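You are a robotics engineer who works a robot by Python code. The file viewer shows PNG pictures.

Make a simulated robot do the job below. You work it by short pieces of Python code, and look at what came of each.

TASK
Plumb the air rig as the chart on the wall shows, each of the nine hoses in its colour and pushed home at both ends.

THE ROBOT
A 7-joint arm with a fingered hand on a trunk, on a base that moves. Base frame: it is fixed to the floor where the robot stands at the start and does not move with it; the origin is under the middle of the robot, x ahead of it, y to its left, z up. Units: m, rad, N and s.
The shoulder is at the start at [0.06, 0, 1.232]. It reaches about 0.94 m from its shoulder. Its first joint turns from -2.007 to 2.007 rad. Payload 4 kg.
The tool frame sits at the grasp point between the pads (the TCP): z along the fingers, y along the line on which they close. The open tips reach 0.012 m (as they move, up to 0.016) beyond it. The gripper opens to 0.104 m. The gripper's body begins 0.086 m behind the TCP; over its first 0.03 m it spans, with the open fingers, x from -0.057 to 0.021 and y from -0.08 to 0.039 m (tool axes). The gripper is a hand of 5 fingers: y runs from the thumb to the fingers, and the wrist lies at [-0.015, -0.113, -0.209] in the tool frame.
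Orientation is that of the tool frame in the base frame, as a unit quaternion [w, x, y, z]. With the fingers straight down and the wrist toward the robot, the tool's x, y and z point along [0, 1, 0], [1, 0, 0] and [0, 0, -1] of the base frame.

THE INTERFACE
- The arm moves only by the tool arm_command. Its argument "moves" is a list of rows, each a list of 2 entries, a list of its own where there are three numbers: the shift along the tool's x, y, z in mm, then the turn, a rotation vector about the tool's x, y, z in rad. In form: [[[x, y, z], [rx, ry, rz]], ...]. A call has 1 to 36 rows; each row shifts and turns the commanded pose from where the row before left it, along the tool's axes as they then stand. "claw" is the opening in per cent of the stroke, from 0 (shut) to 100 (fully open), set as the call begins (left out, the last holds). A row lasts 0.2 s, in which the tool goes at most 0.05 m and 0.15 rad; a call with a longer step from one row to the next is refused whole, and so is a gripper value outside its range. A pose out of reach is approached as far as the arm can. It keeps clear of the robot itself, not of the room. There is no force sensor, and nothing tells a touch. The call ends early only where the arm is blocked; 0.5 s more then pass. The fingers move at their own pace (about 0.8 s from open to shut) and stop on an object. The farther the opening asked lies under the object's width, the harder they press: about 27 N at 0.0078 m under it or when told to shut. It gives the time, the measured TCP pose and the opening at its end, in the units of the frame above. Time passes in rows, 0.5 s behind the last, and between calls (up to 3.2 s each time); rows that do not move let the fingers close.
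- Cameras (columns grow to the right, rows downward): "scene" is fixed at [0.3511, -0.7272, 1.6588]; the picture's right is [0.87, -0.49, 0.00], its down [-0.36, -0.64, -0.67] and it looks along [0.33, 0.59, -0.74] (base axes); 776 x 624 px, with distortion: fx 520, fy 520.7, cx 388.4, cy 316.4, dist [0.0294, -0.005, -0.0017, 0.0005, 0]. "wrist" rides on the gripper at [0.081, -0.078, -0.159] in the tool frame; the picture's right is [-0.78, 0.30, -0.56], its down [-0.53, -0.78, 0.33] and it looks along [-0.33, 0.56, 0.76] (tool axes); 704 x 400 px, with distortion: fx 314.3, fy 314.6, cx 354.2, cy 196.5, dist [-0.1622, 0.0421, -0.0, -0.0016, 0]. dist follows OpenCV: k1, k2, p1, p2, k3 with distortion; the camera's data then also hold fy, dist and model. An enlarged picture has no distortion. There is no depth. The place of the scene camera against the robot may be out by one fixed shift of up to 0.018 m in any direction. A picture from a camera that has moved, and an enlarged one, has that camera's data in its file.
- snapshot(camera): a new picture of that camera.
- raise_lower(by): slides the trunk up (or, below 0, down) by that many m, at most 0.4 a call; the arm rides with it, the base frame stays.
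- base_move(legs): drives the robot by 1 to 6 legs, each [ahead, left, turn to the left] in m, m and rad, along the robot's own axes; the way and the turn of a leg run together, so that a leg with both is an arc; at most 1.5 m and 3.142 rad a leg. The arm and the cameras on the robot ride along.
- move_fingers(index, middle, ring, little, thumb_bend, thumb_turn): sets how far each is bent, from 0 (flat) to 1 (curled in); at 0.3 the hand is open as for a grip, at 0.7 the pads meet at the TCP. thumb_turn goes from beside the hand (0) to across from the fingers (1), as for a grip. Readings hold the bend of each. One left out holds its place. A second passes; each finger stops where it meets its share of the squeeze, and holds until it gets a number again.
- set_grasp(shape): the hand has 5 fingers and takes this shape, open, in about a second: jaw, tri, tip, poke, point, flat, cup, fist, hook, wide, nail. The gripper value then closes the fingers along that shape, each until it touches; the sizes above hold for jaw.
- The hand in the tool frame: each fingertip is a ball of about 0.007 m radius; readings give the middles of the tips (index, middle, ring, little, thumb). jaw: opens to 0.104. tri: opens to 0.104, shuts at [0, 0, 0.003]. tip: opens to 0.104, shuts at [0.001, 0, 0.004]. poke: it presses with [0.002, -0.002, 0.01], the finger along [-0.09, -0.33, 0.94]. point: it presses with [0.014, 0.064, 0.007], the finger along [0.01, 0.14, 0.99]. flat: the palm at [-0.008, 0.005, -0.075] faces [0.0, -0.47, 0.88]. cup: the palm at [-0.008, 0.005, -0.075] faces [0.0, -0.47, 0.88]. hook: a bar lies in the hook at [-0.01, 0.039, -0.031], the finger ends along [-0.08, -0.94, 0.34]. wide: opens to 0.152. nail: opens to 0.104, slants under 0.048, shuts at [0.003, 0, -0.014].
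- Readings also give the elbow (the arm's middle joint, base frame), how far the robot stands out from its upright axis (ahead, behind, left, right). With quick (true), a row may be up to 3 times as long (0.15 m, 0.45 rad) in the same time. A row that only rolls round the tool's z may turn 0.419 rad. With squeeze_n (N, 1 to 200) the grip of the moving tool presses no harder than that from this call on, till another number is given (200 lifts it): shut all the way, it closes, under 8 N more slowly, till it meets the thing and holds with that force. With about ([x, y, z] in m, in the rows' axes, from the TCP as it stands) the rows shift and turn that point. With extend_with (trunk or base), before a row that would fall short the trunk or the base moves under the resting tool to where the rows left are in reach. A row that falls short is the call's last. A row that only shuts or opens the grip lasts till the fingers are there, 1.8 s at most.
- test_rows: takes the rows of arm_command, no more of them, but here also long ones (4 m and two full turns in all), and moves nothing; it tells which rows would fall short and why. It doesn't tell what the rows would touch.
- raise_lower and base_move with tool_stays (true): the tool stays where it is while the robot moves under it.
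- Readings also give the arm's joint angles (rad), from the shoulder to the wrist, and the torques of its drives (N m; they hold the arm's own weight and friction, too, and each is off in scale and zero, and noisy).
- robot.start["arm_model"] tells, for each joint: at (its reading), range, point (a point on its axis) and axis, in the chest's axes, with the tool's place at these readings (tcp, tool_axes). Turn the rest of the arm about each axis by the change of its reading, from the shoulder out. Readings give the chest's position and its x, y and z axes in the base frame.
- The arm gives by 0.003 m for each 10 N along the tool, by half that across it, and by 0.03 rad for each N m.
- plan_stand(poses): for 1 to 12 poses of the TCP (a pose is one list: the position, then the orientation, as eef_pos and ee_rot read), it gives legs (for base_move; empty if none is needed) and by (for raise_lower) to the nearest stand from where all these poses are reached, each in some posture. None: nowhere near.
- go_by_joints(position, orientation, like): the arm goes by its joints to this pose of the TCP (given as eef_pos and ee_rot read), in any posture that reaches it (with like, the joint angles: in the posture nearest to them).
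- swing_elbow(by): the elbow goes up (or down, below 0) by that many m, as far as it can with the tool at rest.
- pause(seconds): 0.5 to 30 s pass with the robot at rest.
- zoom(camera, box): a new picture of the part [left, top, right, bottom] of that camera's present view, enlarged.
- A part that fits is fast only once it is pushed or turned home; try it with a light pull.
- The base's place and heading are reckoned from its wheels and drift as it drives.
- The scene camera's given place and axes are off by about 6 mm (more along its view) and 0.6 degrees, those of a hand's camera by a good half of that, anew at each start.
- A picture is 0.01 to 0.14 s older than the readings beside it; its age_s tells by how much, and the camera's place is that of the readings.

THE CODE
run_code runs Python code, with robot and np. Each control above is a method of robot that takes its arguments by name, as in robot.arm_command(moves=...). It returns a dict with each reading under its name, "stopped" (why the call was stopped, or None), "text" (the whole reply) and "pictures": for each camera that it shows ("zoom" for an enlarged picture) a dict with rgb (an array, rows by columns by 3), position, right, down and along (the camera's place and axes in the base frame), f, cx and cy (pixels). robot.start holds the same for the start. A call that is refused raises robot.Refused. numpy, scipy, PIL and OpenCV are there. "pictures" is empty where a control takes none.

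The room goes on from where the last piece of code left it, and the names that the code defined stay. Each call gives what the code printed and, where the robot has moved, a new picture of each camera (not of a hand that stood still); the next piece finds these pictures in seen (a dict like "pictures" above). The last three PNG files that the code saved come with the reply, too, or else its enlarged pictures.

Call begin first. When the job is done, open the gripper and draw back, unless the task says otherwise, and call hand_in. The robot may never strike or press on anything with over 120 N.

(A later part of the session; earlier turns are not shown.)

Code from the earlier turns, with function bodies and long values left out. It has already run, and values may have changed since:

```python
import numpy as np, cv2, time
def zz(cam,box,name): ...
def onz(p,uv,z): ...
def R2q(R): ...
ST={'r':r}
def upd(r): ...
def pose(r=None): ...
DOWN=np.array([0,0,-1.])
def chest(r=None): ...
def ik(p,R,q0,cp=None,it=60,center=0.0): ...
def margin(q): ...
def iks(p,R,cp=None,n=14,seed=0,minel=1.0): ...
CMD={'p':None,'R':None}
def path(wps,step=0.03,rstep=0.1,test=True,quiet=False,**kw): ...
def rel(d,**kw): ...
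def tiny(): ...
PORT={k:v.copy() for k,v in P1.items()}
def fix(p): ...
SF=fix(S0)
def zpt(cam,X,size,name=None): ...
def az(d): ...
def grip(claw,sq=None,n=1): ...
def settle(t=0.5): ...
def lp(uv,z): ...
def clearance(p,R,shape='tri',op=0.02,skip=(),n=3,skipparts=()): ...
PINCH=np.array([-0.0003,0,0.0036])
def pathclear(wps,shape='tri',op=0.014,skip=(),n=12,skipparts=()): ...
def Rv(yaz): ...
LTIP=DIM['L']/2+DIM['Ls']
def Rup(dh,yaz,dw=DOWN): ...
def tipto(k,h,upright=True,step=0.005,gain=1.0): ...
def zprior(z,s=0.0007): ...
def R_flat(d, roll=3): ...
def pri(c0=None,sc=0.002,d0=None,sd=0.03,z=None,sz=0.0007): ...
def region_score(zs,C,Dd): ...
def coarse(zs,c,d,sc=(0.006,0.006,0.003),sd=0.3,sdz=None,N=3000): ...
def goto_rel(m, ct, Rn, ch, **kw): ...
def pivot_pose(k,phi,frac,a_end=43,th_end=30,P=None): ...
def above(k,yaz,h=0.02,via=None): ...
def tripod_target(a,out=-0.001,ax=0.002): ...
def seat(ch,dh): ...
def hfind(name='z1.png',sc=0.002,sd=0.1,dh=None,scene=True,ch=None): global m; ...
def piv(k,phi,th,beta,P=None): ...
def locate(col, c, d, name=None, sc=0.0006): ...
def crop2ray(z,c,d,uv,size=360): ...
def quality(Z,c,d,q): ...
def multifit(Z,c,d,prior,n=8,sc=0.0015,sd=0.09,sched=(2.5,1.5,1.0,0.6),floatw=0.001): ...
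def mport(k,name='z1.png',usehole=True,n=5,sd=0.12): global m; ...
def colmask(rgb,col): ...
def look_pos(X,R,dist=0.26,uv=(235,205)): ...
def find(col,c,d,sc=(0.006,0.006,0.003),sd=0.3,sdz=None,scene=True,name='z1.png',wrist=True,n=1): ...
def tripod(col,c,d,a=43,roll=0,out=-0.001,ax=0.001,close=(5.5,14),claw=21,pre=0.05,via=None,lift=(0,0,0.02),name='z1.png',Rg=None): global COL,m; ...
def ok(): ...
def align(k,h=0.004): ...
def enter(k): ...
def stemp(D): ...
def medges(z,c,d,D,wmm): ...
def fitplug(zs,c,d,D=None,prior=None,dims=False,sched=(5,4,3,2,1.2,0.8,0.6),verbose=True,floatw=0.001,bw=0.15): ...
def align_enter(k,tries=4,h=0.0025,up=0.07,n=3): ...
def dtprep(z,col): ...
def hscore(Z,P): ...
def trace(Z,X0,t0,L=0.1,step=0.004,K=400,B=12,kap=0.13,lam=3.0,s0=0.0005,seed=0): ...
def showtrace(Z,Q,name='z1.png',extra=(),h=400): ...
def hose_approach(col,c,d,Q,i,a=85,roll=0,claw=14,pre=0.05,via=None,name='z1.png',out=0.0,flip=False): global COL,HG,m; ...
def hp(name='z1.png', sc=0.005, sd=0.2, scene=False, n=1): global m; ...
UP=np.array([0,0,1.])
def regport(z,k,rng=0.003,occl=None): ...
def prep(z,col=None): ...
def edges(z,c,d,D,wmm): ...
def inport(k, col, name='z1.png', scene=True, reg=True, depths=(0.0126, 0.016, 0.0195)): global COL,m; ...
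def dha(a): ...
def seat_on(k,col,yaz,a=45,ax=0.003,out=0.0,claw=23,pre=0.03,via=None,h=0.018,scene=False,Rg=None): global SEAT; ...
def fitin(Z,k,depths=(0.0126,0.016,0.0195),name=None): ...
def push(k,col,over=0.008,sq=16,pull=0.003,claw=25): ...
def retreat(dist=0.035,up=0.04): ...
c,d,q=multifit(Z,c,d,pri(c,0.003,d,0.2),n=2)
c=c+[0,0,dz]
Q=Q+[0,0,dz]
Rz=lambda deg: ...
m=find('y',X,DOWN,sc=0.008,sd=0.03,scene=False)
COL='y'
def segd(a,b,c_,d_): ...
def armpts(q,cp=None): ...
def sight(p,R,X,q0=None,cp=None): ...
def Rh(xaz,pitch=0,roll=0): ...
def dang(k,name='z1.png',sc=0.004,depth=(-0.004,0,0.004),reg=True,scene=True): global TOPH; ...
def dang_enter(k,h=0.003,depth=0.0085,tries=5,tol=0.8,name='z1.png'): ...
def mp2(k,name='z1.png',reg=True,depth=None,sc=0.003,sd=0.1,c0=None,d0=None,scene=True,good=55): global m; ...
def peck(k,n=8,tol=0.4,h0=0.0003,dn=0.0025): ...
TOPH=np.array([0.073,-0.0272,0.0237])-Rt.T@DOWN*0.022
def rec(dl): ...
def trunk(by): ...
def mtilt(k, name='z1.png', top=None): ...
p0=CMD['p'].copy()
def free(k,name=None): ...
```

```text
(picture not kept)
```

```python
for i in range(5):
    z0=m['err'][2]/1000;by=-0.002 if i==0 else -0.001
    trunk(by);settle(0.5);mp2('3B','z1.png',c0=m['c']+UP*by,d0=m['d'],sc=0.002,sd=0.08);print('     top',np.round((m['c']-m['d']*0.022-PORT['3B'])*1000,1))
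    if np.linalg.norm(m['err'][:2])>2: break
```

```text
t=594.1 inl [100, 85] reg 3.5 [ 0.1  0.9 -0.9] hand [ 73.  -27.2  23.9] TIP [-0.2 -0.4  0.2] tilt [0.2 0.1] open 0.0
     top [-0.3 -0.5 47.5]
  t=595.3 inl [76, 68] reg 3.4 [-0.1 -0.2  0. ] hand [ 72.9 -27.1  24.3] TIP [ 0.1 -0.  -1.1] tilt [ 0.1 -0.2] open 0.0
     top [ 0.   0.1 46.2]
  t=596.5 inl [74, 59] reg 3.3 [0.2 0.  0.5] hand [ 72.8 -26.7  25.7] TIP [-0.1 -0.3 -2.1] tilt [ 0.2 -0. ] open 0.0
     top [-0.2 -0.3 45.2]
  t=597.8 inl [45, 48] reg 3.8 [ 0.1  0.2 -0. ] hand [ 70.5 -29.4  24. ] TIP [ 0.2 -8.  -0.3] tilt [  4.4 -10.6] open 0.0
     top [-3.4  0.8 46. ]
at 598 s; pictures: scene, wrist, z1.png
```

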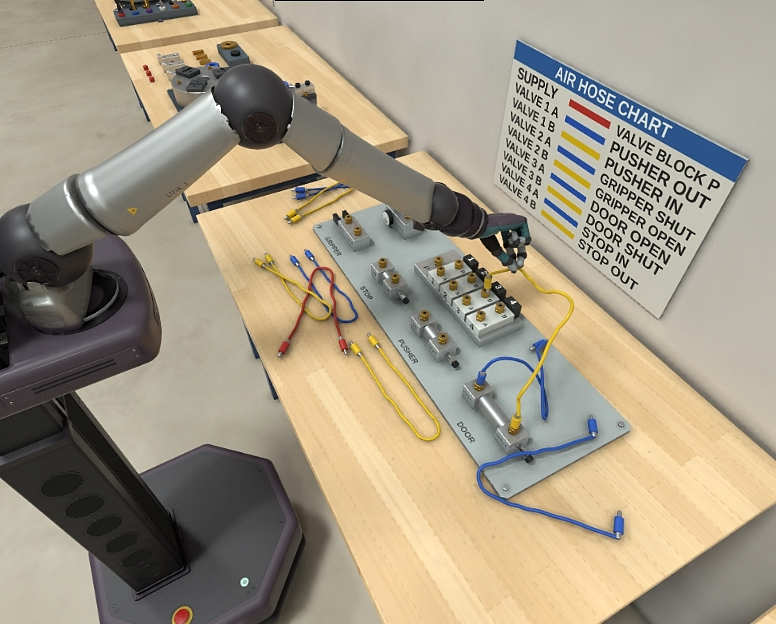

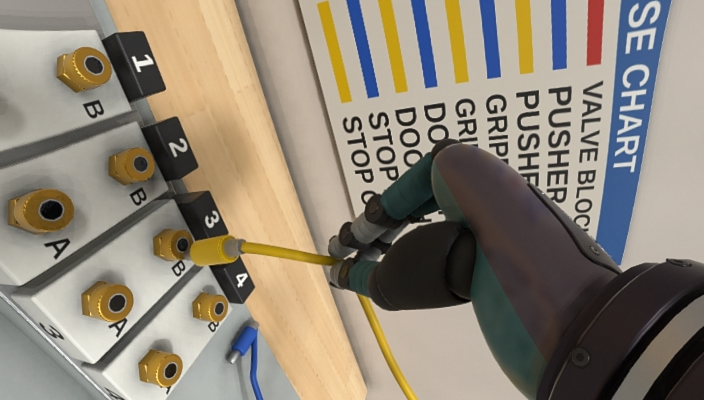

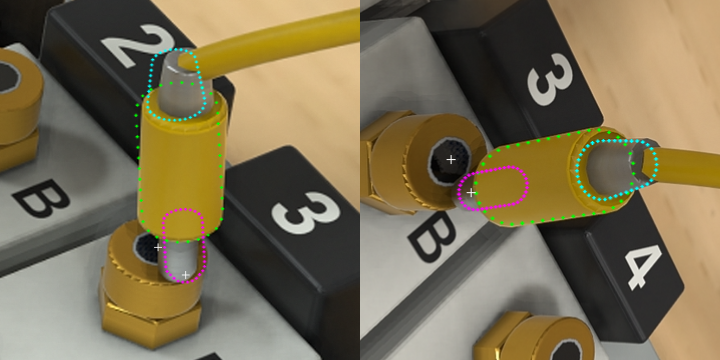

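```python
rel([0,0,0.05],step=0.008,test=False,quiet=True)
cp,_=chest();print(cp)
for dz in (0,-0.1,-0.2):
  for xaz,pitch,roll in ((80,10,-25),(60,10,-30),(80,20,-35)):
    R=Rh(xaz,pitch,roll);p=np.array([1.035,-0.30,0.85])
    q,e,el=ik(p,R,ST['r']['joint angles'],cp+[0,0,dz],center=0.3)
    print(dz,xaz,pitch,roll,round(e,4),round(margin(q),2),np.round(q,1),np.round(el,2),clearance(p,R,op=0.01,n=2))
print(ST['r']['stands out'])
```

```text
at [ 0.9618 -0.1639  1.0308] err mm [4.5 4.5 0.5] rad [-0.002 -0.001 -0.002] open 0.0
[ 0.1615 -0.      1.2071]
0 80 10 -25 0.1203 0.0 [ 0.4  1.9 -0.2  0.   0.6  0.3 -0.6] [ 0.52 -0.13  1.08] [(11.4, 'ttip', 'table'), (21.0, 'itip', 'table')]
0 60 10 -30 0.1071 0.0 [ 0.3  2.   0.6  0.   1.4 -0.3 -2.1] [ 0.54 -0.08  1.08] [(10.6, 'ttip', 'table'), (20.6, 'tdip', 'panel')]
0 80 20 -35 0.0038 0.0 [ 0.4  1.9  0.9  0.  -1.6 -0.1  0.4] [ 0.52 -0.12  1.08] [(-5.0, 'cam', '4A'), (7.0, 'cam', 'valves')]
-0.1 80 10 -25 0.0 0.34 [ 0.4  1.6 -0.1  0.4  0.9  0.2 -1. ] [ 0.55 -0.13  1.11] [(11.4, 'ttip', 'table'), (21.0, 'itip', 'table')]
-0.1 60 10 -30 0.0 0.41 [ 0.3  1.5  0.2  0.4  1.4 -0.3 -1.6] [ 0.55 -0.12  1.11] [(10.6, 'ttip', 'table'), (20.6, 'tdip', 'panel')]
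-0.1 80 20 -35 0.0 0.53 [ 0.6  1.6  0.9  0.6 -0.  -0.2 -1.3] [ 0.51 -0.2   1.09] [(-5.0, 'cam', '4A'), (7.0, 'cam', 'valves')]
-0.2 80 10 -25 0.0 0.46 [ 0.3  1.4 -0.3  0.5  0.9  0.3 -0.9] [ 0.54 -0.11  1.08] [(11.4, 'ttip', 'table'), (21.0, 'itip', 'table')]
-0.2 60 10 -30 0.0 0.54 [ 0.4  1.3  0.2  0.6  1.6 -0.3 -1.9] [ 0.54 -0.12  1.09] [(10.6, 'ttip', 'table'), (20.6, 'tdip', 'panel')]
-0.2 80 20 -35 0.0 0.67 [ 0.6  1.4  0.6  0.7  0.4 -0.1 -1.3] [ 0.51 -0.19  1.08] [(-5.0, 'cam', '4A'), (7.0, 'cam', 'valves')]
[0.837, 0.276, 0.276, 0.276]
at 600 s; pictures: scene, wrist
```

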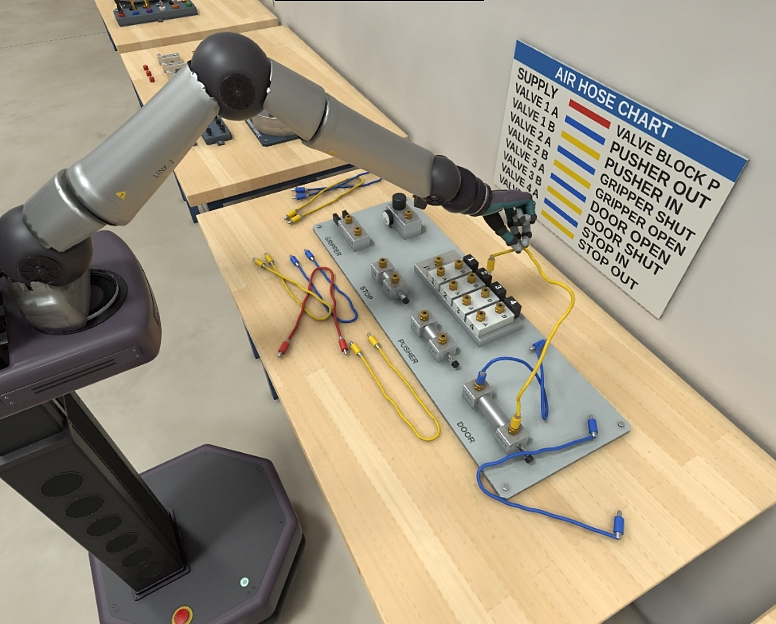

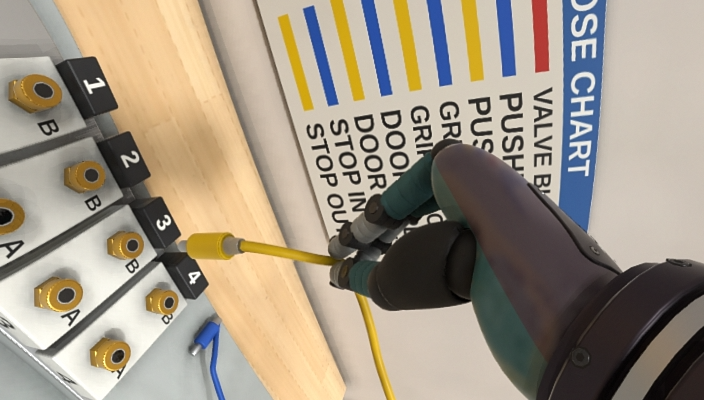

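```python
z=fix(zz('scene',[150,250,450,620],'z1.png')) if False else None
zz('scene',[170,260,470,620],'z1.png')
for uv in [(277,400),(255,358),(303,520),(330,520),(380,620)]: print(uv,np.round(onz(SF,uv,0.0),3),np.round(onz(SF,uv,0.2),3))
print(robot.plan_stand(poses=[[1.04,-0.27,0.835]+list(R2q(Rv(0)))])['text'])
```

```text
(277, 400) [0.533 0.468 0.   ] [0.512 0.325 0.2  ]
(255, 358) [0.53  0.705 0.   ] [0.509 0.533 0.2  ]
(303, 520) [ 0.438 -0.004  0.   ] [ 0.428 -0.091  0.2  ]
(330, 520) [ 0.513 -0.048  0.   ] [ 0.494 -0.129  0.2  ]
(380, 620) [ 0.515 -0.373  0.   ] [ 0.496 -0.415  0.2  ]
legs: [[0.225, -0.075, 0.0]]
by: 0.0
at 601 s; pictures: scene, wrist, z1.png
```

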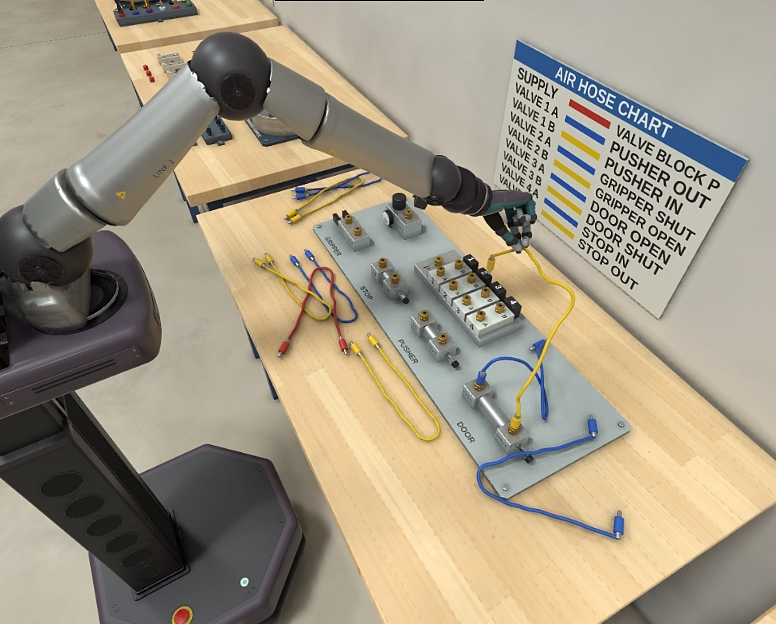

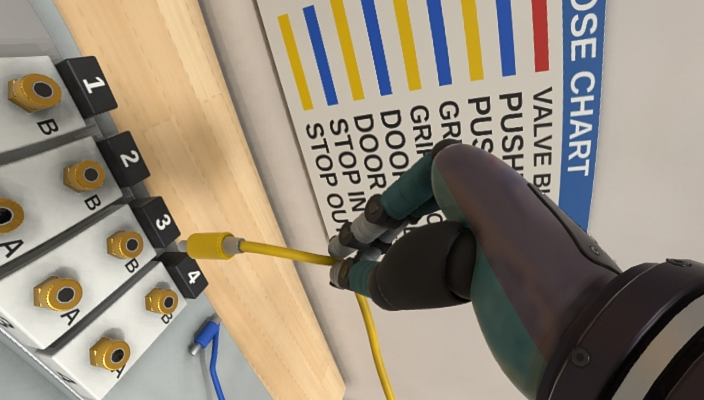

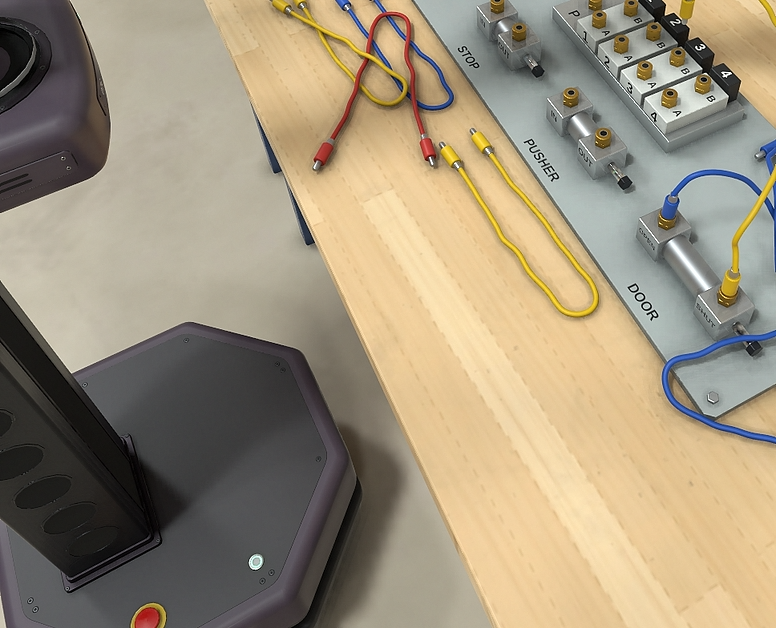

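```python
def trunk_stay(by):
    r=upd(robot.raise_lower(by=float(by),tool_stays=True))
    if r['stopped']: print(r['text'])
    return r
trunk_stay(-0.10);print(chest()[0],pose()[0]-CMD['p'])
R=Rh(70,10,-25)
wps=[(np.array([1.02,-0.23,0.99]),Rh(85,20,-20),0.015),(np.array([1.04,-0.27,0.90]),R,0.012),(np.array([1.04,-0.28,0.878]),R,0.008),(np.array([1.04,-0.315,0.852]),R,0.008)]
print(pathclear(wps,op=0.003))
path(wps,rstep=0.08);settle()
zz('scene',[440,230,740,520],'z1.png');
```

```text
[0.1613 0.0001 1.1044] [0.0032 0.0043 0.0001]
[(102.5, 'ttip', 'sol', 0.92), (57.7, 'tpip', 'sol', 1.0), (40.9, 'ttip', 'table', 1.0), (14.9, 'ttip', 'table', 1.0)]
at [ 1.0451 -0.3117  0.8505] err mm [ 5.1  3.3 -1.5] rad [-0.002  0.001 -0.001] open 0.0
at 611 s; pictures: scene, wrist, z1.png
```

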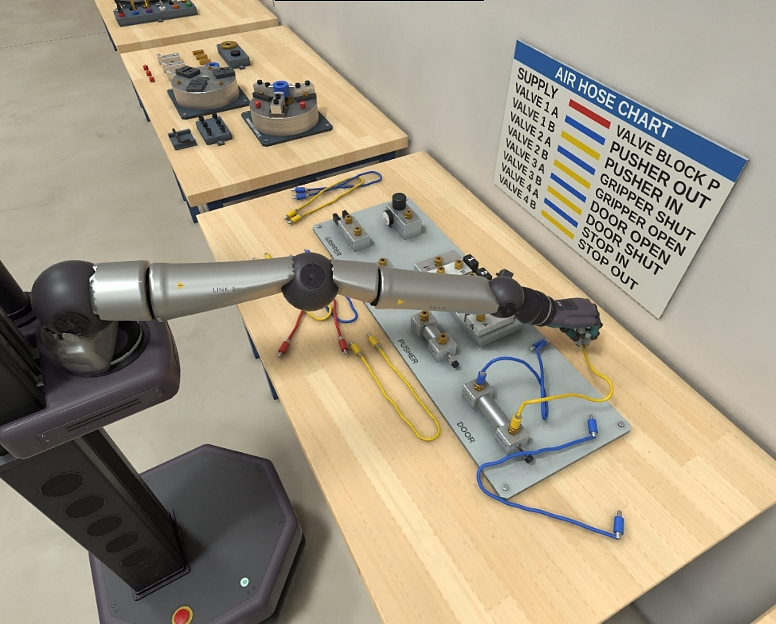

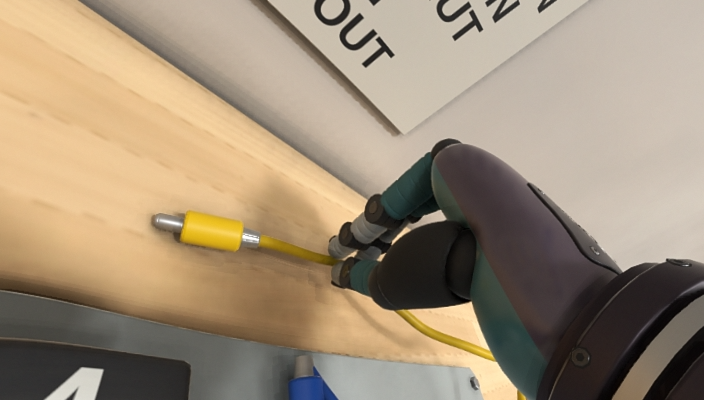

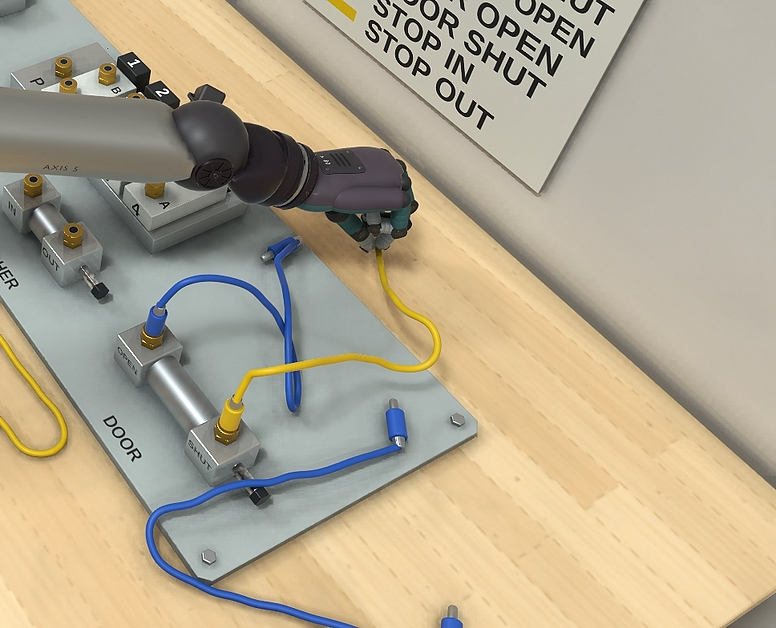

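```python
rel([0,0,-0.006],test=False,quiet=True);grip(16)
path([(CMD['p']+[-0.02,0,0.06],None,0.015),(np.array([0.92,-0.30,1.04]),Rv(-20),0.03)],rstep=0.12,quiet=True)
zz('scene',[440,230,740,520],'z1.png')
R=Rv(0);p=np.array([0.37,-0.46,0.93])
print([(round(o[0],2),np.round(o[1],1).tolist()) for o in iks(p,R,n=1)])
path([(np.array([0.6,-0.45,1.03]),R),(p,R)],step=0.04,rstep=0.12);settle()
```

```text
at [ 1.0448 -0.3127  0.8457] err mm [ 4.8  2.3 -0.3] rad [-0.003 -0.    -0.001] open 0.0
at [ 0.9238 -0.2963  1.0365] err mm [ 3.8  3.7 -3.5] rad [-0.003  0.    -0.002] open 0.0171
[(0.79, [1.2, 0.7, -0.5, 1.6, 1.1, 1.1, -2.2])]
at [ 0.3735 -0.4576  0.9293] err mm [ 3.5  2.4 -0.7] rad [-0.007 -0.001 -0.006] open 0.0171
at 623 s; pictures: scene, wrist, z1.png
```

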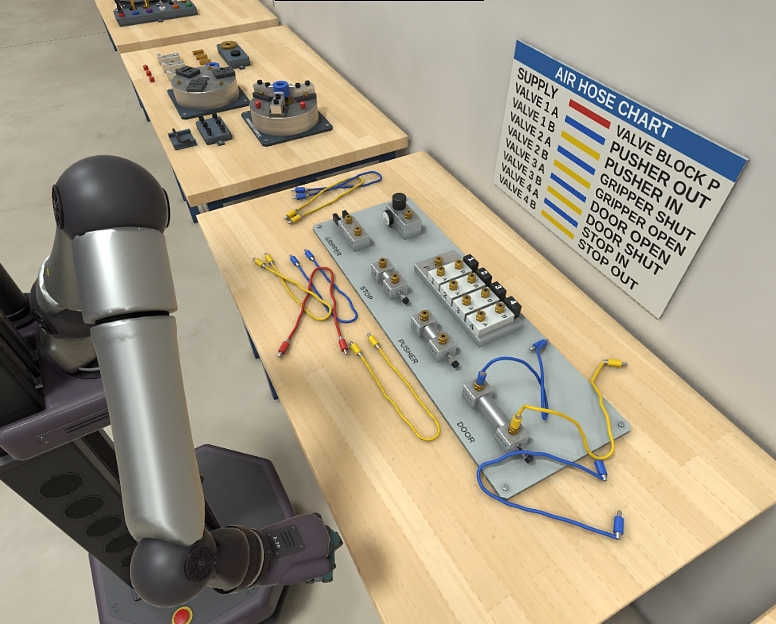

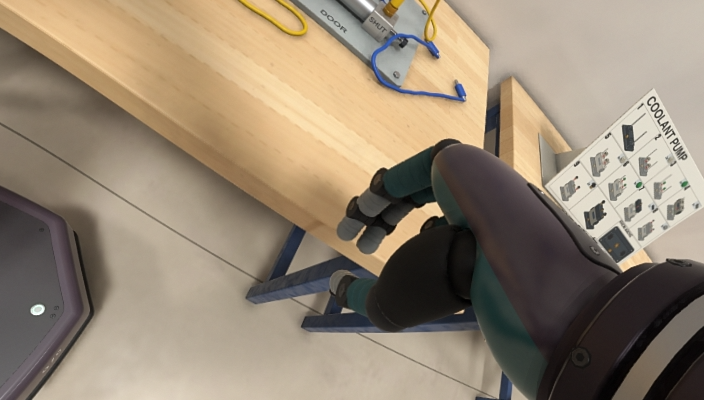

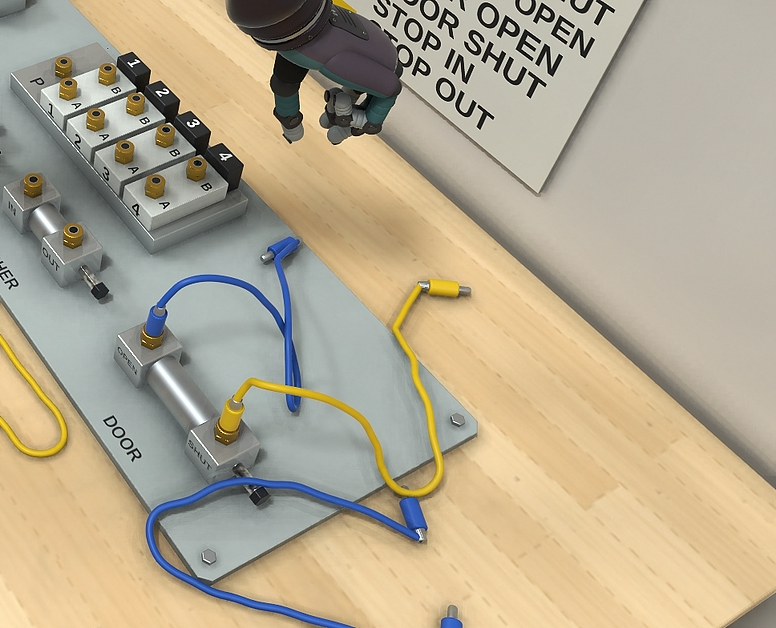

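```python
path([(np.array([0.55,-0.35,1.05]),Rv(0)),(np.array([0.68,-0.15,1.03]),Rv(0))],step=0.04,rstep=0.12,quiet=True)
trunk_stay(0.12);print(chest()[0])
```

```text
at [ 0.6819 -0.1448  1.0301] err mm [1.9 5.2 0.1] rad [-0.007 -0.001 -0.006] open 0.0171
[0.1607 0.0007 1.2236]
at 629 s; pictures: scene, wrist
```

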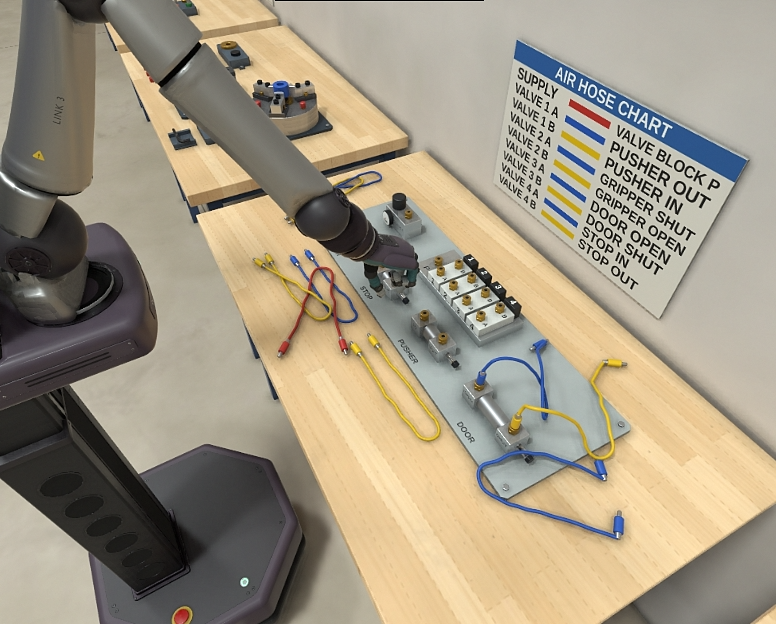

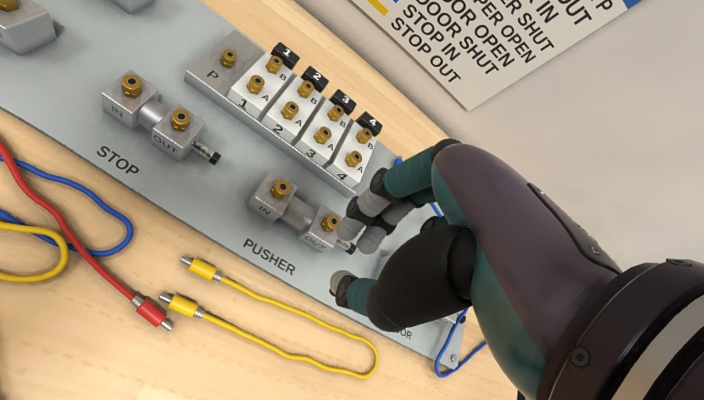

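```python
def look(col,uvc,uvt,zc=0.8288,R=None,dist=0.24,L=0.06,flat=True,hosedir=None,name='z1.png',size=0.16,away=None,via=None,zs=None):
    # uvc, uvt: scene pixels (full picture) of the sleeve's middle and of the stem's tip
    global c,d,Q,ZS,COL
    COL=col;c0=onz(SF,uvc,zc);d0=onz(SF,uvt,zc)-c0;d0/=np.linalg.norm(d0);X=c0-d0*0.02
    if away is not None: path(away,rstep=0.14,quiet=True)
    ZS=zs or dtprep(zpt('scene',X,size),col)
    if R is None: R=R_flat(d0,0)
    p=look_pos(X,R,dist,uv=(255,200));wps=(via or [])+[(p,R)];print(' clear',pathclear(wps))
    path(wps,rstep=0.14,step=0.04,quiet=True,claw=16);settle()
    zw=dtprep(zpt('wrist',X,size),col);Z=[ZS,zw]
    c1,d1,s=coarse(Z,c0,d0,(0.004,0.004,0.002 if flat else 0.012),0.25,0.06 if flat else 0.4)
    c,d,q=multifit(Z,c1,d1,pri(c1,0.003,d1,0.2,z=zc if flat else None,sz=0.0005),n=2)
    top=c-d*0.0225;best=None
    for t0 in ([hosedir] if hosedir is not None else [-d,Rz(40)@-d,Rz(-40)@-d]):
        t0=np.array(t0,float);t0/=np.linalg.norm(t0);Q_,s_=trace(Z,top+t0*0.002,t0,L)
        if best is None or s_[:10].mean()>best[1][:10].mean(): best=(Q_,s_)
    Q,s_=best;t=Q[1]-Q[6]
    print('c',np.round(c,4),'az %.0f pitch %.0f'%(az(d),np.degrees(np.arcsin(d[2]))),'inl',q,'hose az %.0f'%az(t),'z',np.round((Q[::2,2]-0.822)*1000,1),'score',np.round(s_[::2],1))
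    showtrace(Z,Q,name,extra=[c,c+d*LTIP],h=340)
look('y',(374,341),(369,334))
```

```text
clear [(54.0, 'ttip', 'table', 1.0)]
at [ 0.6496 -0.1634  0.8887] err mm [1.1 4.8 1. ] rad [-0.007 -0.001 -0.   ] open 0.0171
c [ 0.6758 -0.0882  0.8285] az 92 pitch 0 inl [97, 111] hose az 93 z [6.5 4.1 2.4 2.  2.5 3.3 4.1 5.3] score [0.9 0.9 0.9 0.9 0.9 0.9 0.9 0.9]
at 631 s; pictures: scene, wrist, z1.png
```

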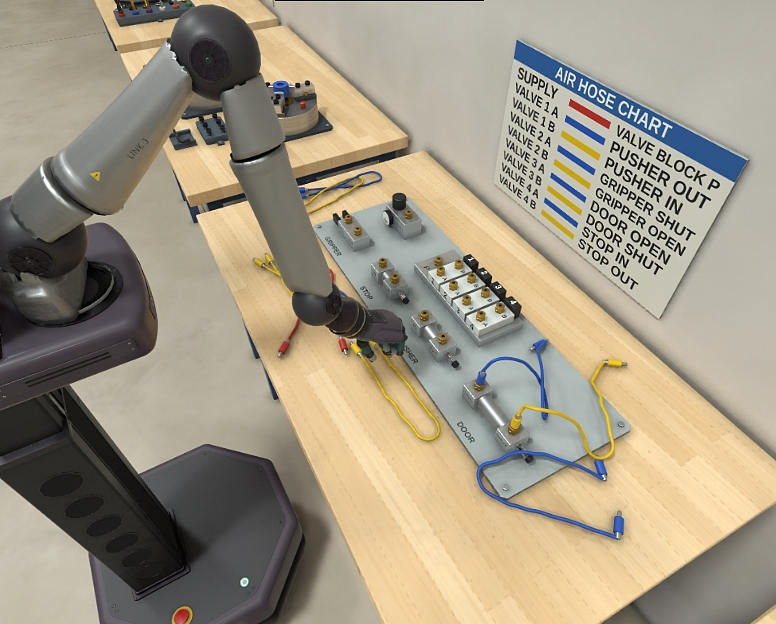

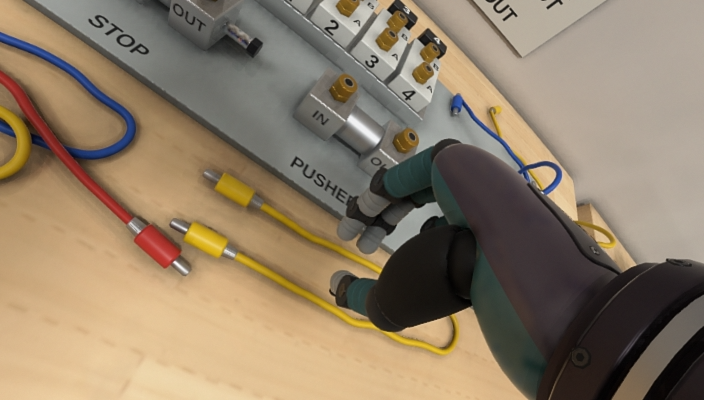

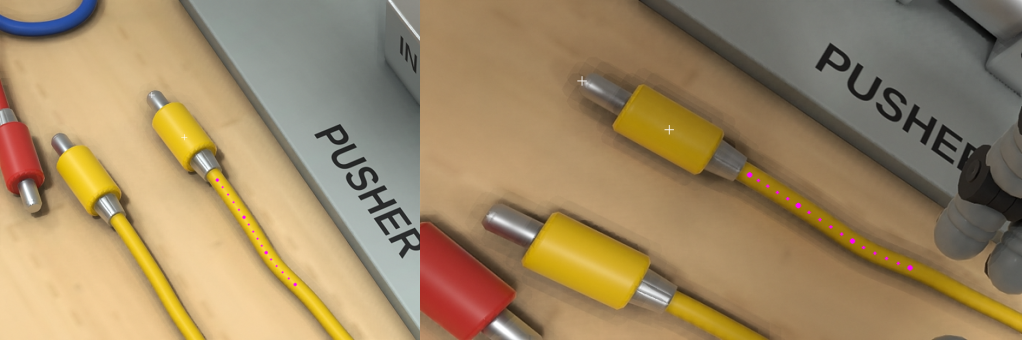

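```python
def flat_hose_pick(col,c,d,t,s=0.009,claw=13,sq=10,roll=3,zp=0.8286,lift=0.015):
    global m,COL
    COL=col;t=np.array([t[0],t[1],0.]);t/=np.linalg.norm(t);X=c-d*0.0222-t*s;X[2]=zp
    Rg=R_flat(t,roll);tg=PINCH+[0,0.0007,0];pg=X-Rg@tg
    wps=[(pg+UP*0.04,Rg),(pg+UP*0.012,Rg,0.012)];print(' clear',pathclear(wps+[(pg,Rg)],op=0.014))
    path(wps,claw=claw,rstep=0.14,quiet=True);settle()
    m=locate(col,c,d);e=X-(m['pt']+m['Rt']@tg);e[2]=0.5*e[2]+0.5*(X-(pose()[0]+pose()[1]@tg))[2]
    rel(e,step=0.005,test=False,quiet=True);print(pose()[0]+pose()[1]@tg-X)
    grip(0,sq=sq);print(ST['r']['opening'])
    rel(UP*lift,step=0.004,test=False,quiet=True);settle()
    print(ST['r']['opening'],np.round(np.array(ST['r']['fingertips'])[[0,1,4]]*1000,1).tolist())
flat_hose_pick('y',c,d,Q[0]-Q[5])
zpt('wrist',pose()[0]+pose()[1]@[0.015,0,0.01],0.12,'z1.png');settle(3);zpt('wrist',pose()[0]+pose()[1]@[0.015,0,0.01],0.12,'z2.png');
```

```text
clear [(34.2, 'mtip', 'panel', 1.0), (9.6, 'idip', 'panel', 1.0), (-1.7, 'idip', 'panel', 1.0)]
at [ 0.6794 -0.115   0.8439] err mm [ 2.7  4.1 -0.3] rad [-0.003  0.004  0.003] open 0.0126
  t=633.0 locate score 1.00 inl [120] shift [-0.1  0.7 -1.2] hand [28.8  0.1 15.3] a=91.4 dy=0.06
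at [ 0.6764 -0.1165  0.8326] err mm [2.3 4.9 0.2] rad [-0.003  0.001  0.003] open 0.0126
[-0.0003  0.0026  0.0004]
0.0
0.0 [[9.3, 9.0, 3.9], [-8.3, 6.6, 6.5], [1.1, -9.4, 3.4]]
at 640 s; pictures: scene, wrist, z1.png, z2.png
```

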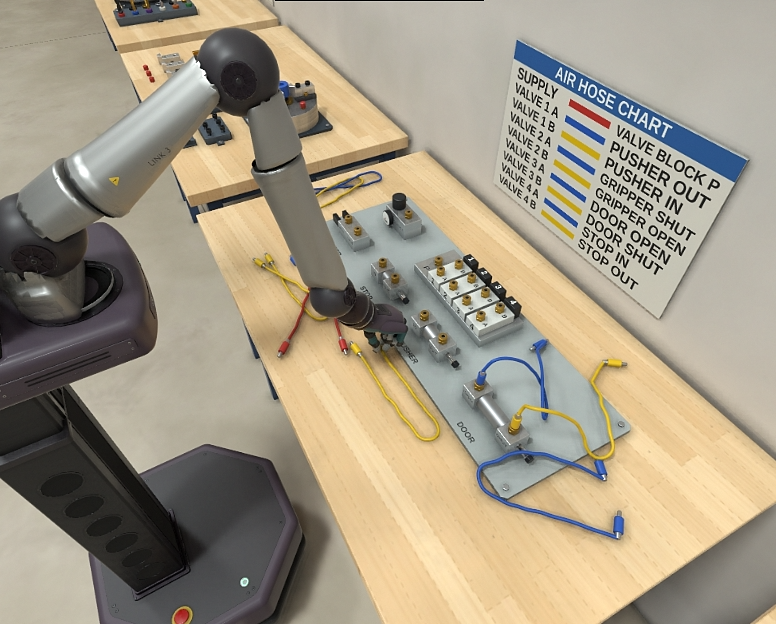

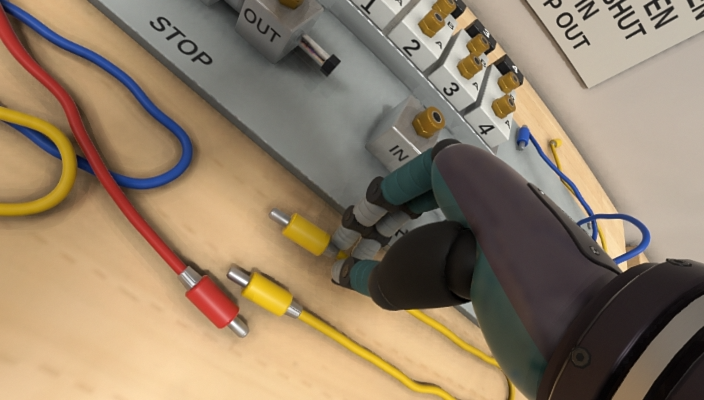

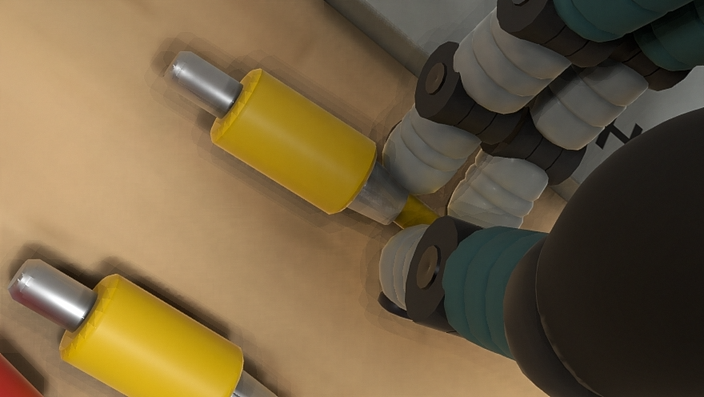

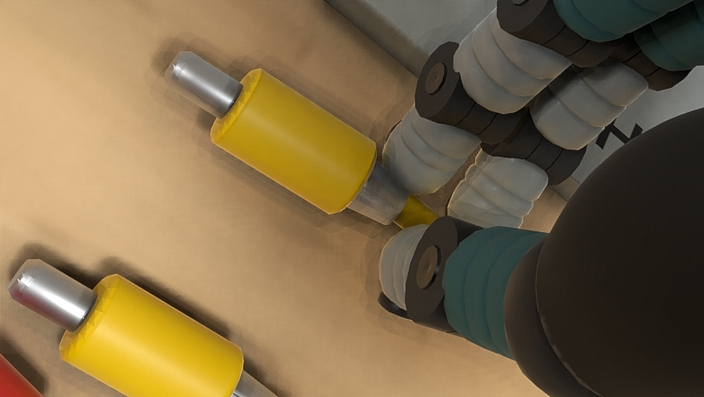

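```python
rel([-0.005,0,0.05],step=0.01,test=False,quiet=True);settle(1)
pm,Rm=pose();m=find('y',pm+Rm@[0.027,0,0.008],Rm@[0.95,0,0.3],sc=0.006,sd=0.4,scene=False,name='z2.png')
zpt('wrist',pm+Rm@[0.015,0,0.01],0.12,'z1.png');print(ST['r']['opening'],np.round(np.array(ST['r']['fingertips'])[[0,1,4]]*1000,1).tolist())
```

```text
at [ 0.6708 -0.1159  0.8975] err mm [1.7 5.5 0.1] rad [-0.005 -0.     0.003] open 0.0
  t=642.6 score 0.99 inl [102] c [ 0.668  -0.0878  0.8865] az 92 pitch -7 | hand [29.6  1.7 10.5] a=83.8 dy=0.07
0.0 [[9.3, 9.0, 3.9], [-8.3, 6.6, 6.5], [1.2, -10.3, 4.1]]
at 643 s; pictures: scene, wrist, z2.png, z1.png
```

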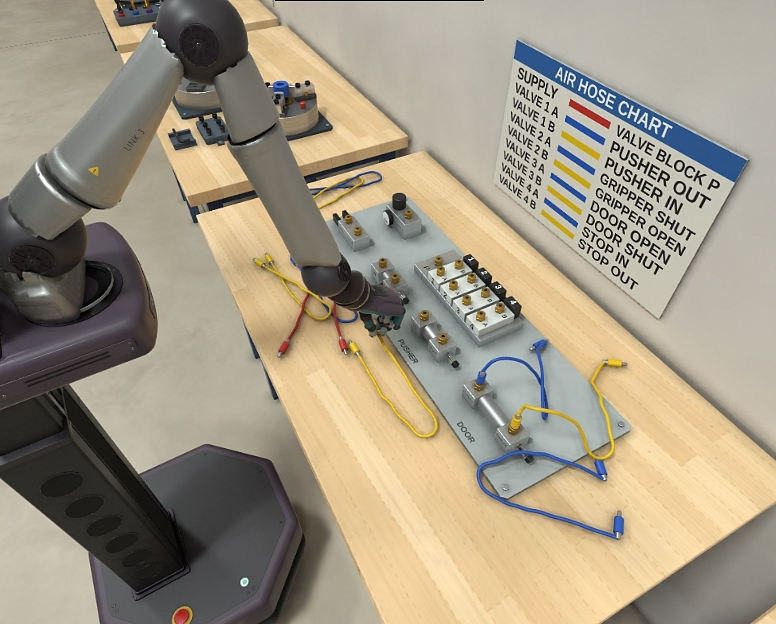

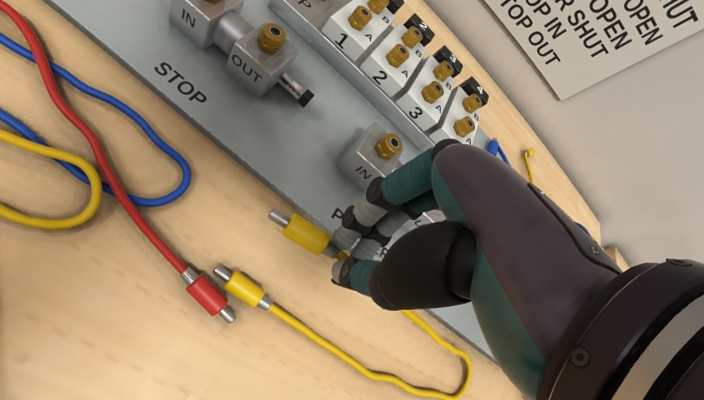

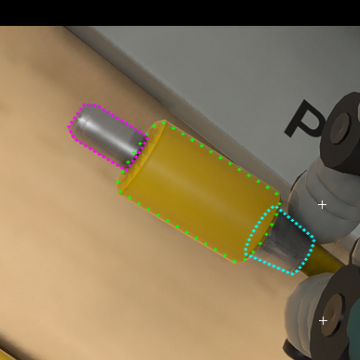

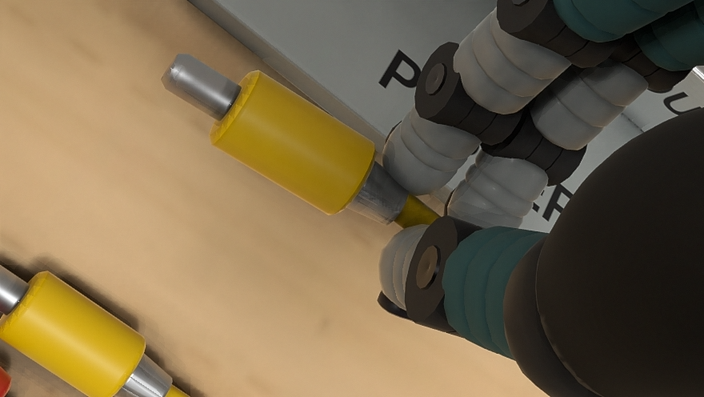

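```python
def upright_over(k,yaz,h=0.02,lift=0.03,mid=None,go=True):
    Ri=Rup(m['dh'],yaz);b=np.clip(CMD['p']-m['pt'],-0.006,0.006);pi_=PORT[k]+UP*(LTIP+h)-Ri@m['ch']
    print(' entry clear',clearance(pi_-UP*(h+0.008),Ri,op=0.003),'sight',sight(pi_,Ri,PORT[k]+UP*0.012))
    wps=(mid or [])+[(pi_+b+UP*lift,Ri),(pi_+b,Ri,0.01)];print(' clear',pathclear(wps,op=0.003))
    if go: path(wps,step=0.02,rstep=0.1,quiet=True);settle()
for yaz in (10,25,40): upright_over('PI',yaz,go=False,mid=[(CMD['p']+[0.02,0,0.06],CMD['R'])])
```

```text
entry clear [(23.8, 'cam', 'table'), (31.9, 'idip', 'PI'), (32.0, 'itip', 'PI')] sight (35, 'ttip', 0.94)
 clear [(66.7, 'mtip', 'panel', 0.08), (79.8, 'idip', 'PI', 0.5), (52.1, 'cam', 'table', 1.0)]
 entry clear [(23.8, 'cam', 'table'), (31.9, 'idip', 'PI'), (32.0, 'itip', 'PI')] sight (33, 'ttip', 0.2)
 clear [(66.7, 'mtip', 'panel', 0.08), (81.1, 'itip', 'PI', 0.58), (52.1, 'cam', 'table', 1.0)]
 entry clear [(23.8, 'cam', 'table'), (31.9, 'idip', 'PI'), (32.0, 'itip', 'PI')] sight (31, 'ttip', None)
 clear [(66.7, 'mtip', 'panel', 0.08), (81.9, 'itip', 'PI', 0.58), (52.1, 'cam', 'table', 1.0)]
at 643 s; pictures: none, as the robot has not moved
```

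```python
upright_over('PI',8,mid=[(CMD['p']+[0.02,0,0.06],CMD['R'])])
mp2('PI','z1.png',sc=0.004,sd=0.15);print(np.round(np.array(ST['r']['fingertips'])[[0,1,4]]*1000,1).tolist())
```

```text
entry clear [(23.8, 'cam', 'table'), (31.9, 'idip', 'PI'), (32.0, 'itip', 'PI')] sight (35, 'ttip', 1.0)
 clear [(66.7, 'mtip', 'panel', 0.08), (79.5, 'idip', 'PI', 0.5), (52.1, 'cam', 'table', 1.0)]
  t=649.4 inl [56, 104] reg 4.4 [ 0.4  0.3 -0.3] hand [30.1  1.   8.7] TIP [-1.3  1.8 20.5] tilt [-1.7  2.9] open 0.0
[[9.3, 9.0, 3.9], [-8.0, 5.5, 5.0], [1.3, -9.2, 4.3]]
at 650 s; pictures: scene, wrist, z1.png
```

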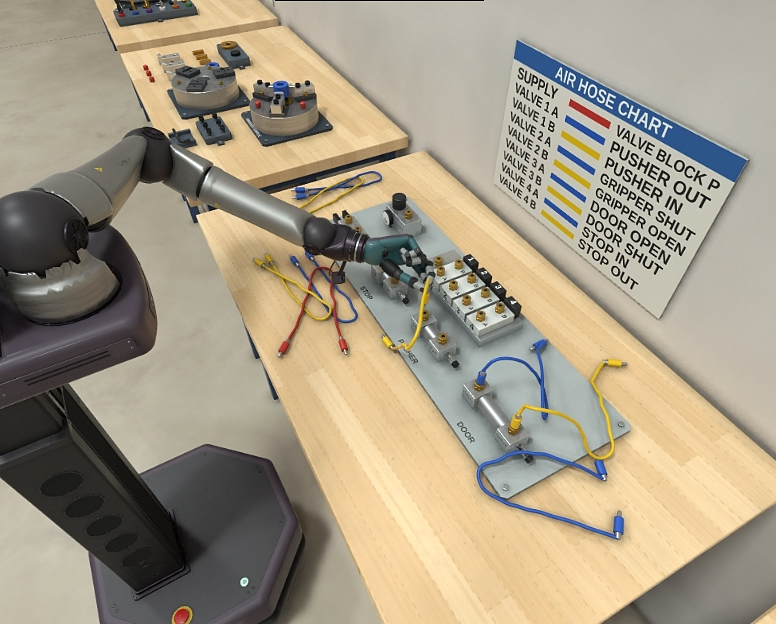

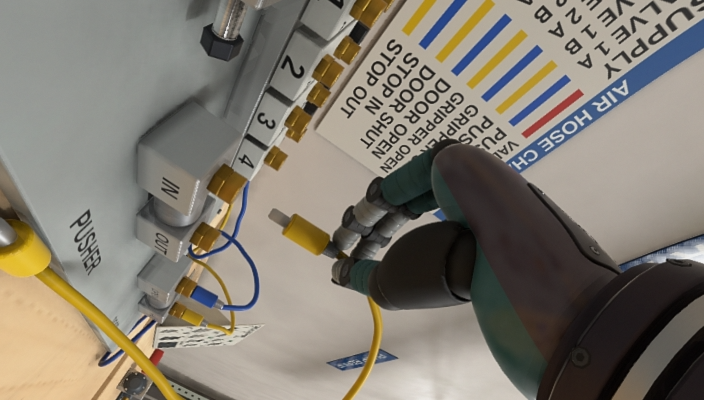

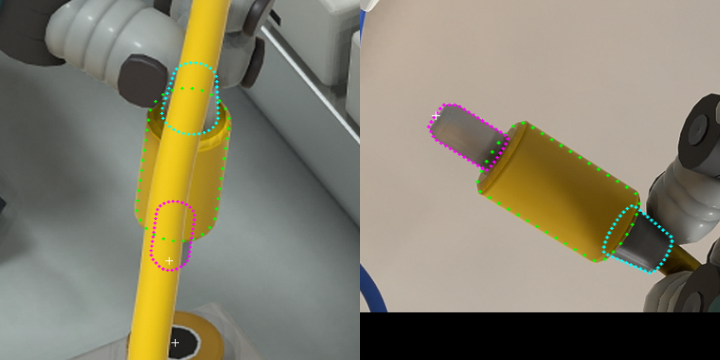

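```python
def stiff_align(k,tol=0.55,tries=6,name='z1.png',upright=True):
    g=1.0
    for i in range(tries):
        if min(m['q'])<20: raise RuntimeError('poor fit')
        if np.linalg.norm(m['err'][:2])<tol and m['err'][2]<3.5 and np.linalg.norm(m['d'][:2])<0.09: return True
        far=m['err'][2]>8 or np.linalg.norm(m['err'][:2])>3
        tipto(k,0.004 if far else 0.0018,upright=upright and np.linalg.norm(m['d'][:2])>(0.035 if far else 0.07),gain=1.0 if (far or np.linalg.norm(m['err'][:2])>1.2) else 0.7)
        mp2(k,name,sc=0.002,sd=0.06,good=50)
    return np.linalg.norm(m['err'][:2])<tol+0.3
def stiff_in(k,depth=0.009,name='z2.png',**kw):
    e=m['err']/1000
    path([(CMD['p']+[-e[0]*0.5,-e[1]*0.5,0],None,0.003),(CMD['p']+[-e[0]*0.5,-e[1]*0.5,-e[2]-depth],None,0.0025)],test=False,quiet=True,**kw);settle()
    mp2(k,name,sc=0.003,sd=0.1,good=45)
if stiff_align('PI'): stiff_in('PI')
```

```text
at [ 0.7844 -0.1053  0.9421] err mm [2.2 4.  0.3] rad [0.    0.002 0.001] open 0.0
  t=651.7 inl [88, 98] reg 5.0 [ 0.3  0.2 -0.4] hand [30.1  1.3  9.2] TIP [1.7 0.9 3.8] tilt [ 0.1 -0. ] open 0.0
at [ 0.7828 -0.1063  0.9389] err mm [ 2.2  3.9 -0.9] rad [0.    0.002 0.001] open 0.0
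  t=653.2 inl [89, 109] reg 5.2 [0.3 0.4 0.3] hand [30.4  0.9  8.4] TIP [ 0.4 -0.4  0.9] tilt [ 0.1 -0.1] open 0.0
at [ 0.7821 -0.1055  0.9413] err mm [1.8 4.4 0.5] rad [0.    0.002 0.001] open 0.0
  t=654.2 inl [95, 105] reg 5.2 [0.6 0.7 0.4] hand [30.3  0.9  8.3] TIP [-0.5 -0.7  2.3] tilt [ 0.1 -0.1] open 0.0
  t=655.1 inl [93, 89] reg 5.0 [-0.4 -0.5 -0.3] hand [30.1  1.3  9.2] TIP [ 0.  -0.6  1.6] tilt [ 0.2 -0. ] open 0.0
  t=655.8 inl [90, 92] reg 4.9 [ 0.3  0.2 -0.2] hand [30.   1.6  9.9] TIP [-0.3  0.2  2. ] tilt [ 0.3 -0. ] open 0.0
at [ 0.7836 -0.1051  0.9315] err mm [2.9 4.  2. ] rad [-0.006 -0.004  0.   ] open 0.0
  t=658.2 inl [83, 93] reg 5.2 [ 0.1 -0.1 -0.5] hand [29.4  0.9  8.2] TIP [ 0.1  0.  -6.4] tilt [0.7 0.1] open 0.0
at 659 s; pictures: scene, wrist, z1.png, z2.png
```

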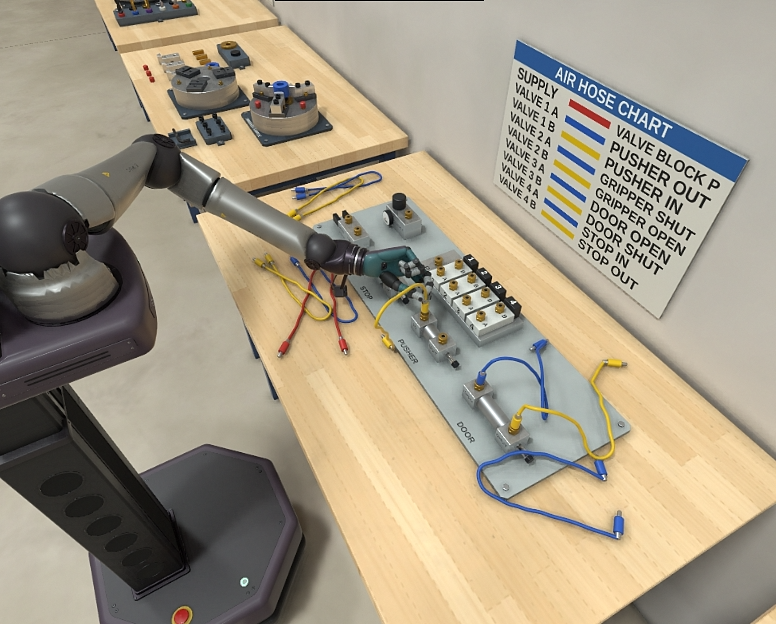

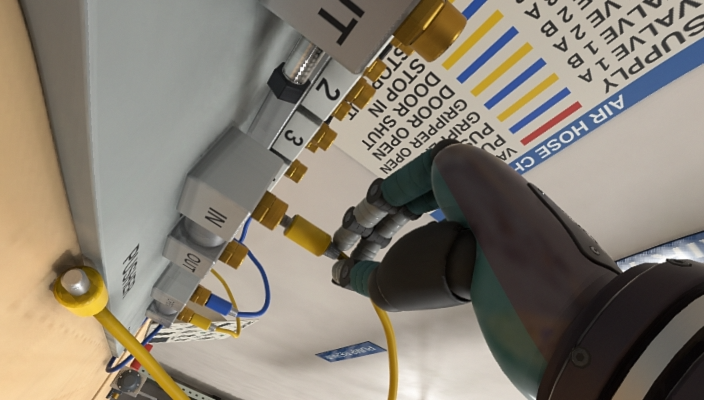

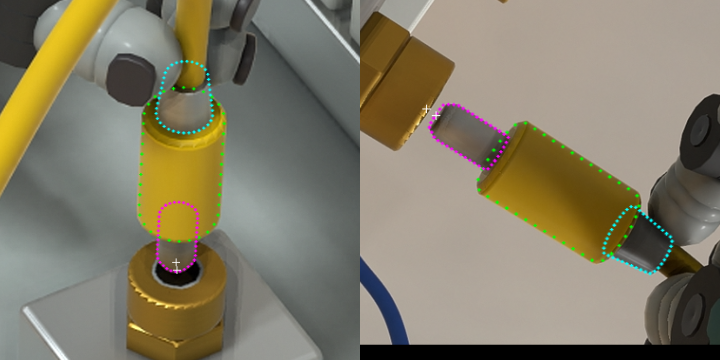

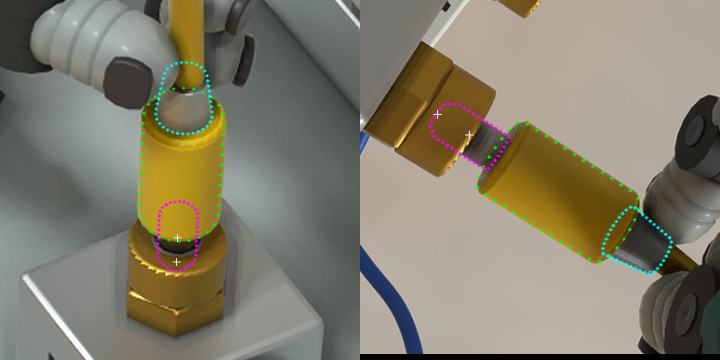

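```python
rel([0,0,-0.006],step=0.003,test=False,quiet=True,squeeze_n=20);inport('PI','y','z1.png')
if m['h']>13.3 and np.linalg.norm(m['ch']-[0.029,0.001,0.008])<0.005:
    rel([0,0,-0.005],step=0.003,test=False,quiet=True);inport('PI','y','z2.png')
print(np.round(np.array(ST['r']['fingertips'])[[0,1,4]]*1000,1).tolist())
```

```text
at [ 0.782  -0.1043  0.9264] err mm [1.3 4.8 2.9] rad [-0.012 -0.006  0.   ] open 0.0
  t=659.6 inl [77, 76] reg 5.1 [-0.4 -0.2  0.5] hand [27.8  1.2  8.6] H 17.0 tilt [1.4 0.2] open 0.0
at [ 0.7832 -0.1043  0.9231] err mm [2.5 4.8 4.6] rad [-0.01  -0.006  0.002] open 0.0
  t=661.8 inl [67, 44] reg 5.1 [ 0.3 -0.  -0.7] hand [26.9  0.4  8.7] H 12.4 tilt [ 0.2 -0.1] open 0.0
[[7.4, 7.7, 4.8], [-8.3, 4.5, 5.1], [-0.3, -10.2, 4.7]]
at 662 s; pictures: scene, wrist, z1.png, z2.png
```

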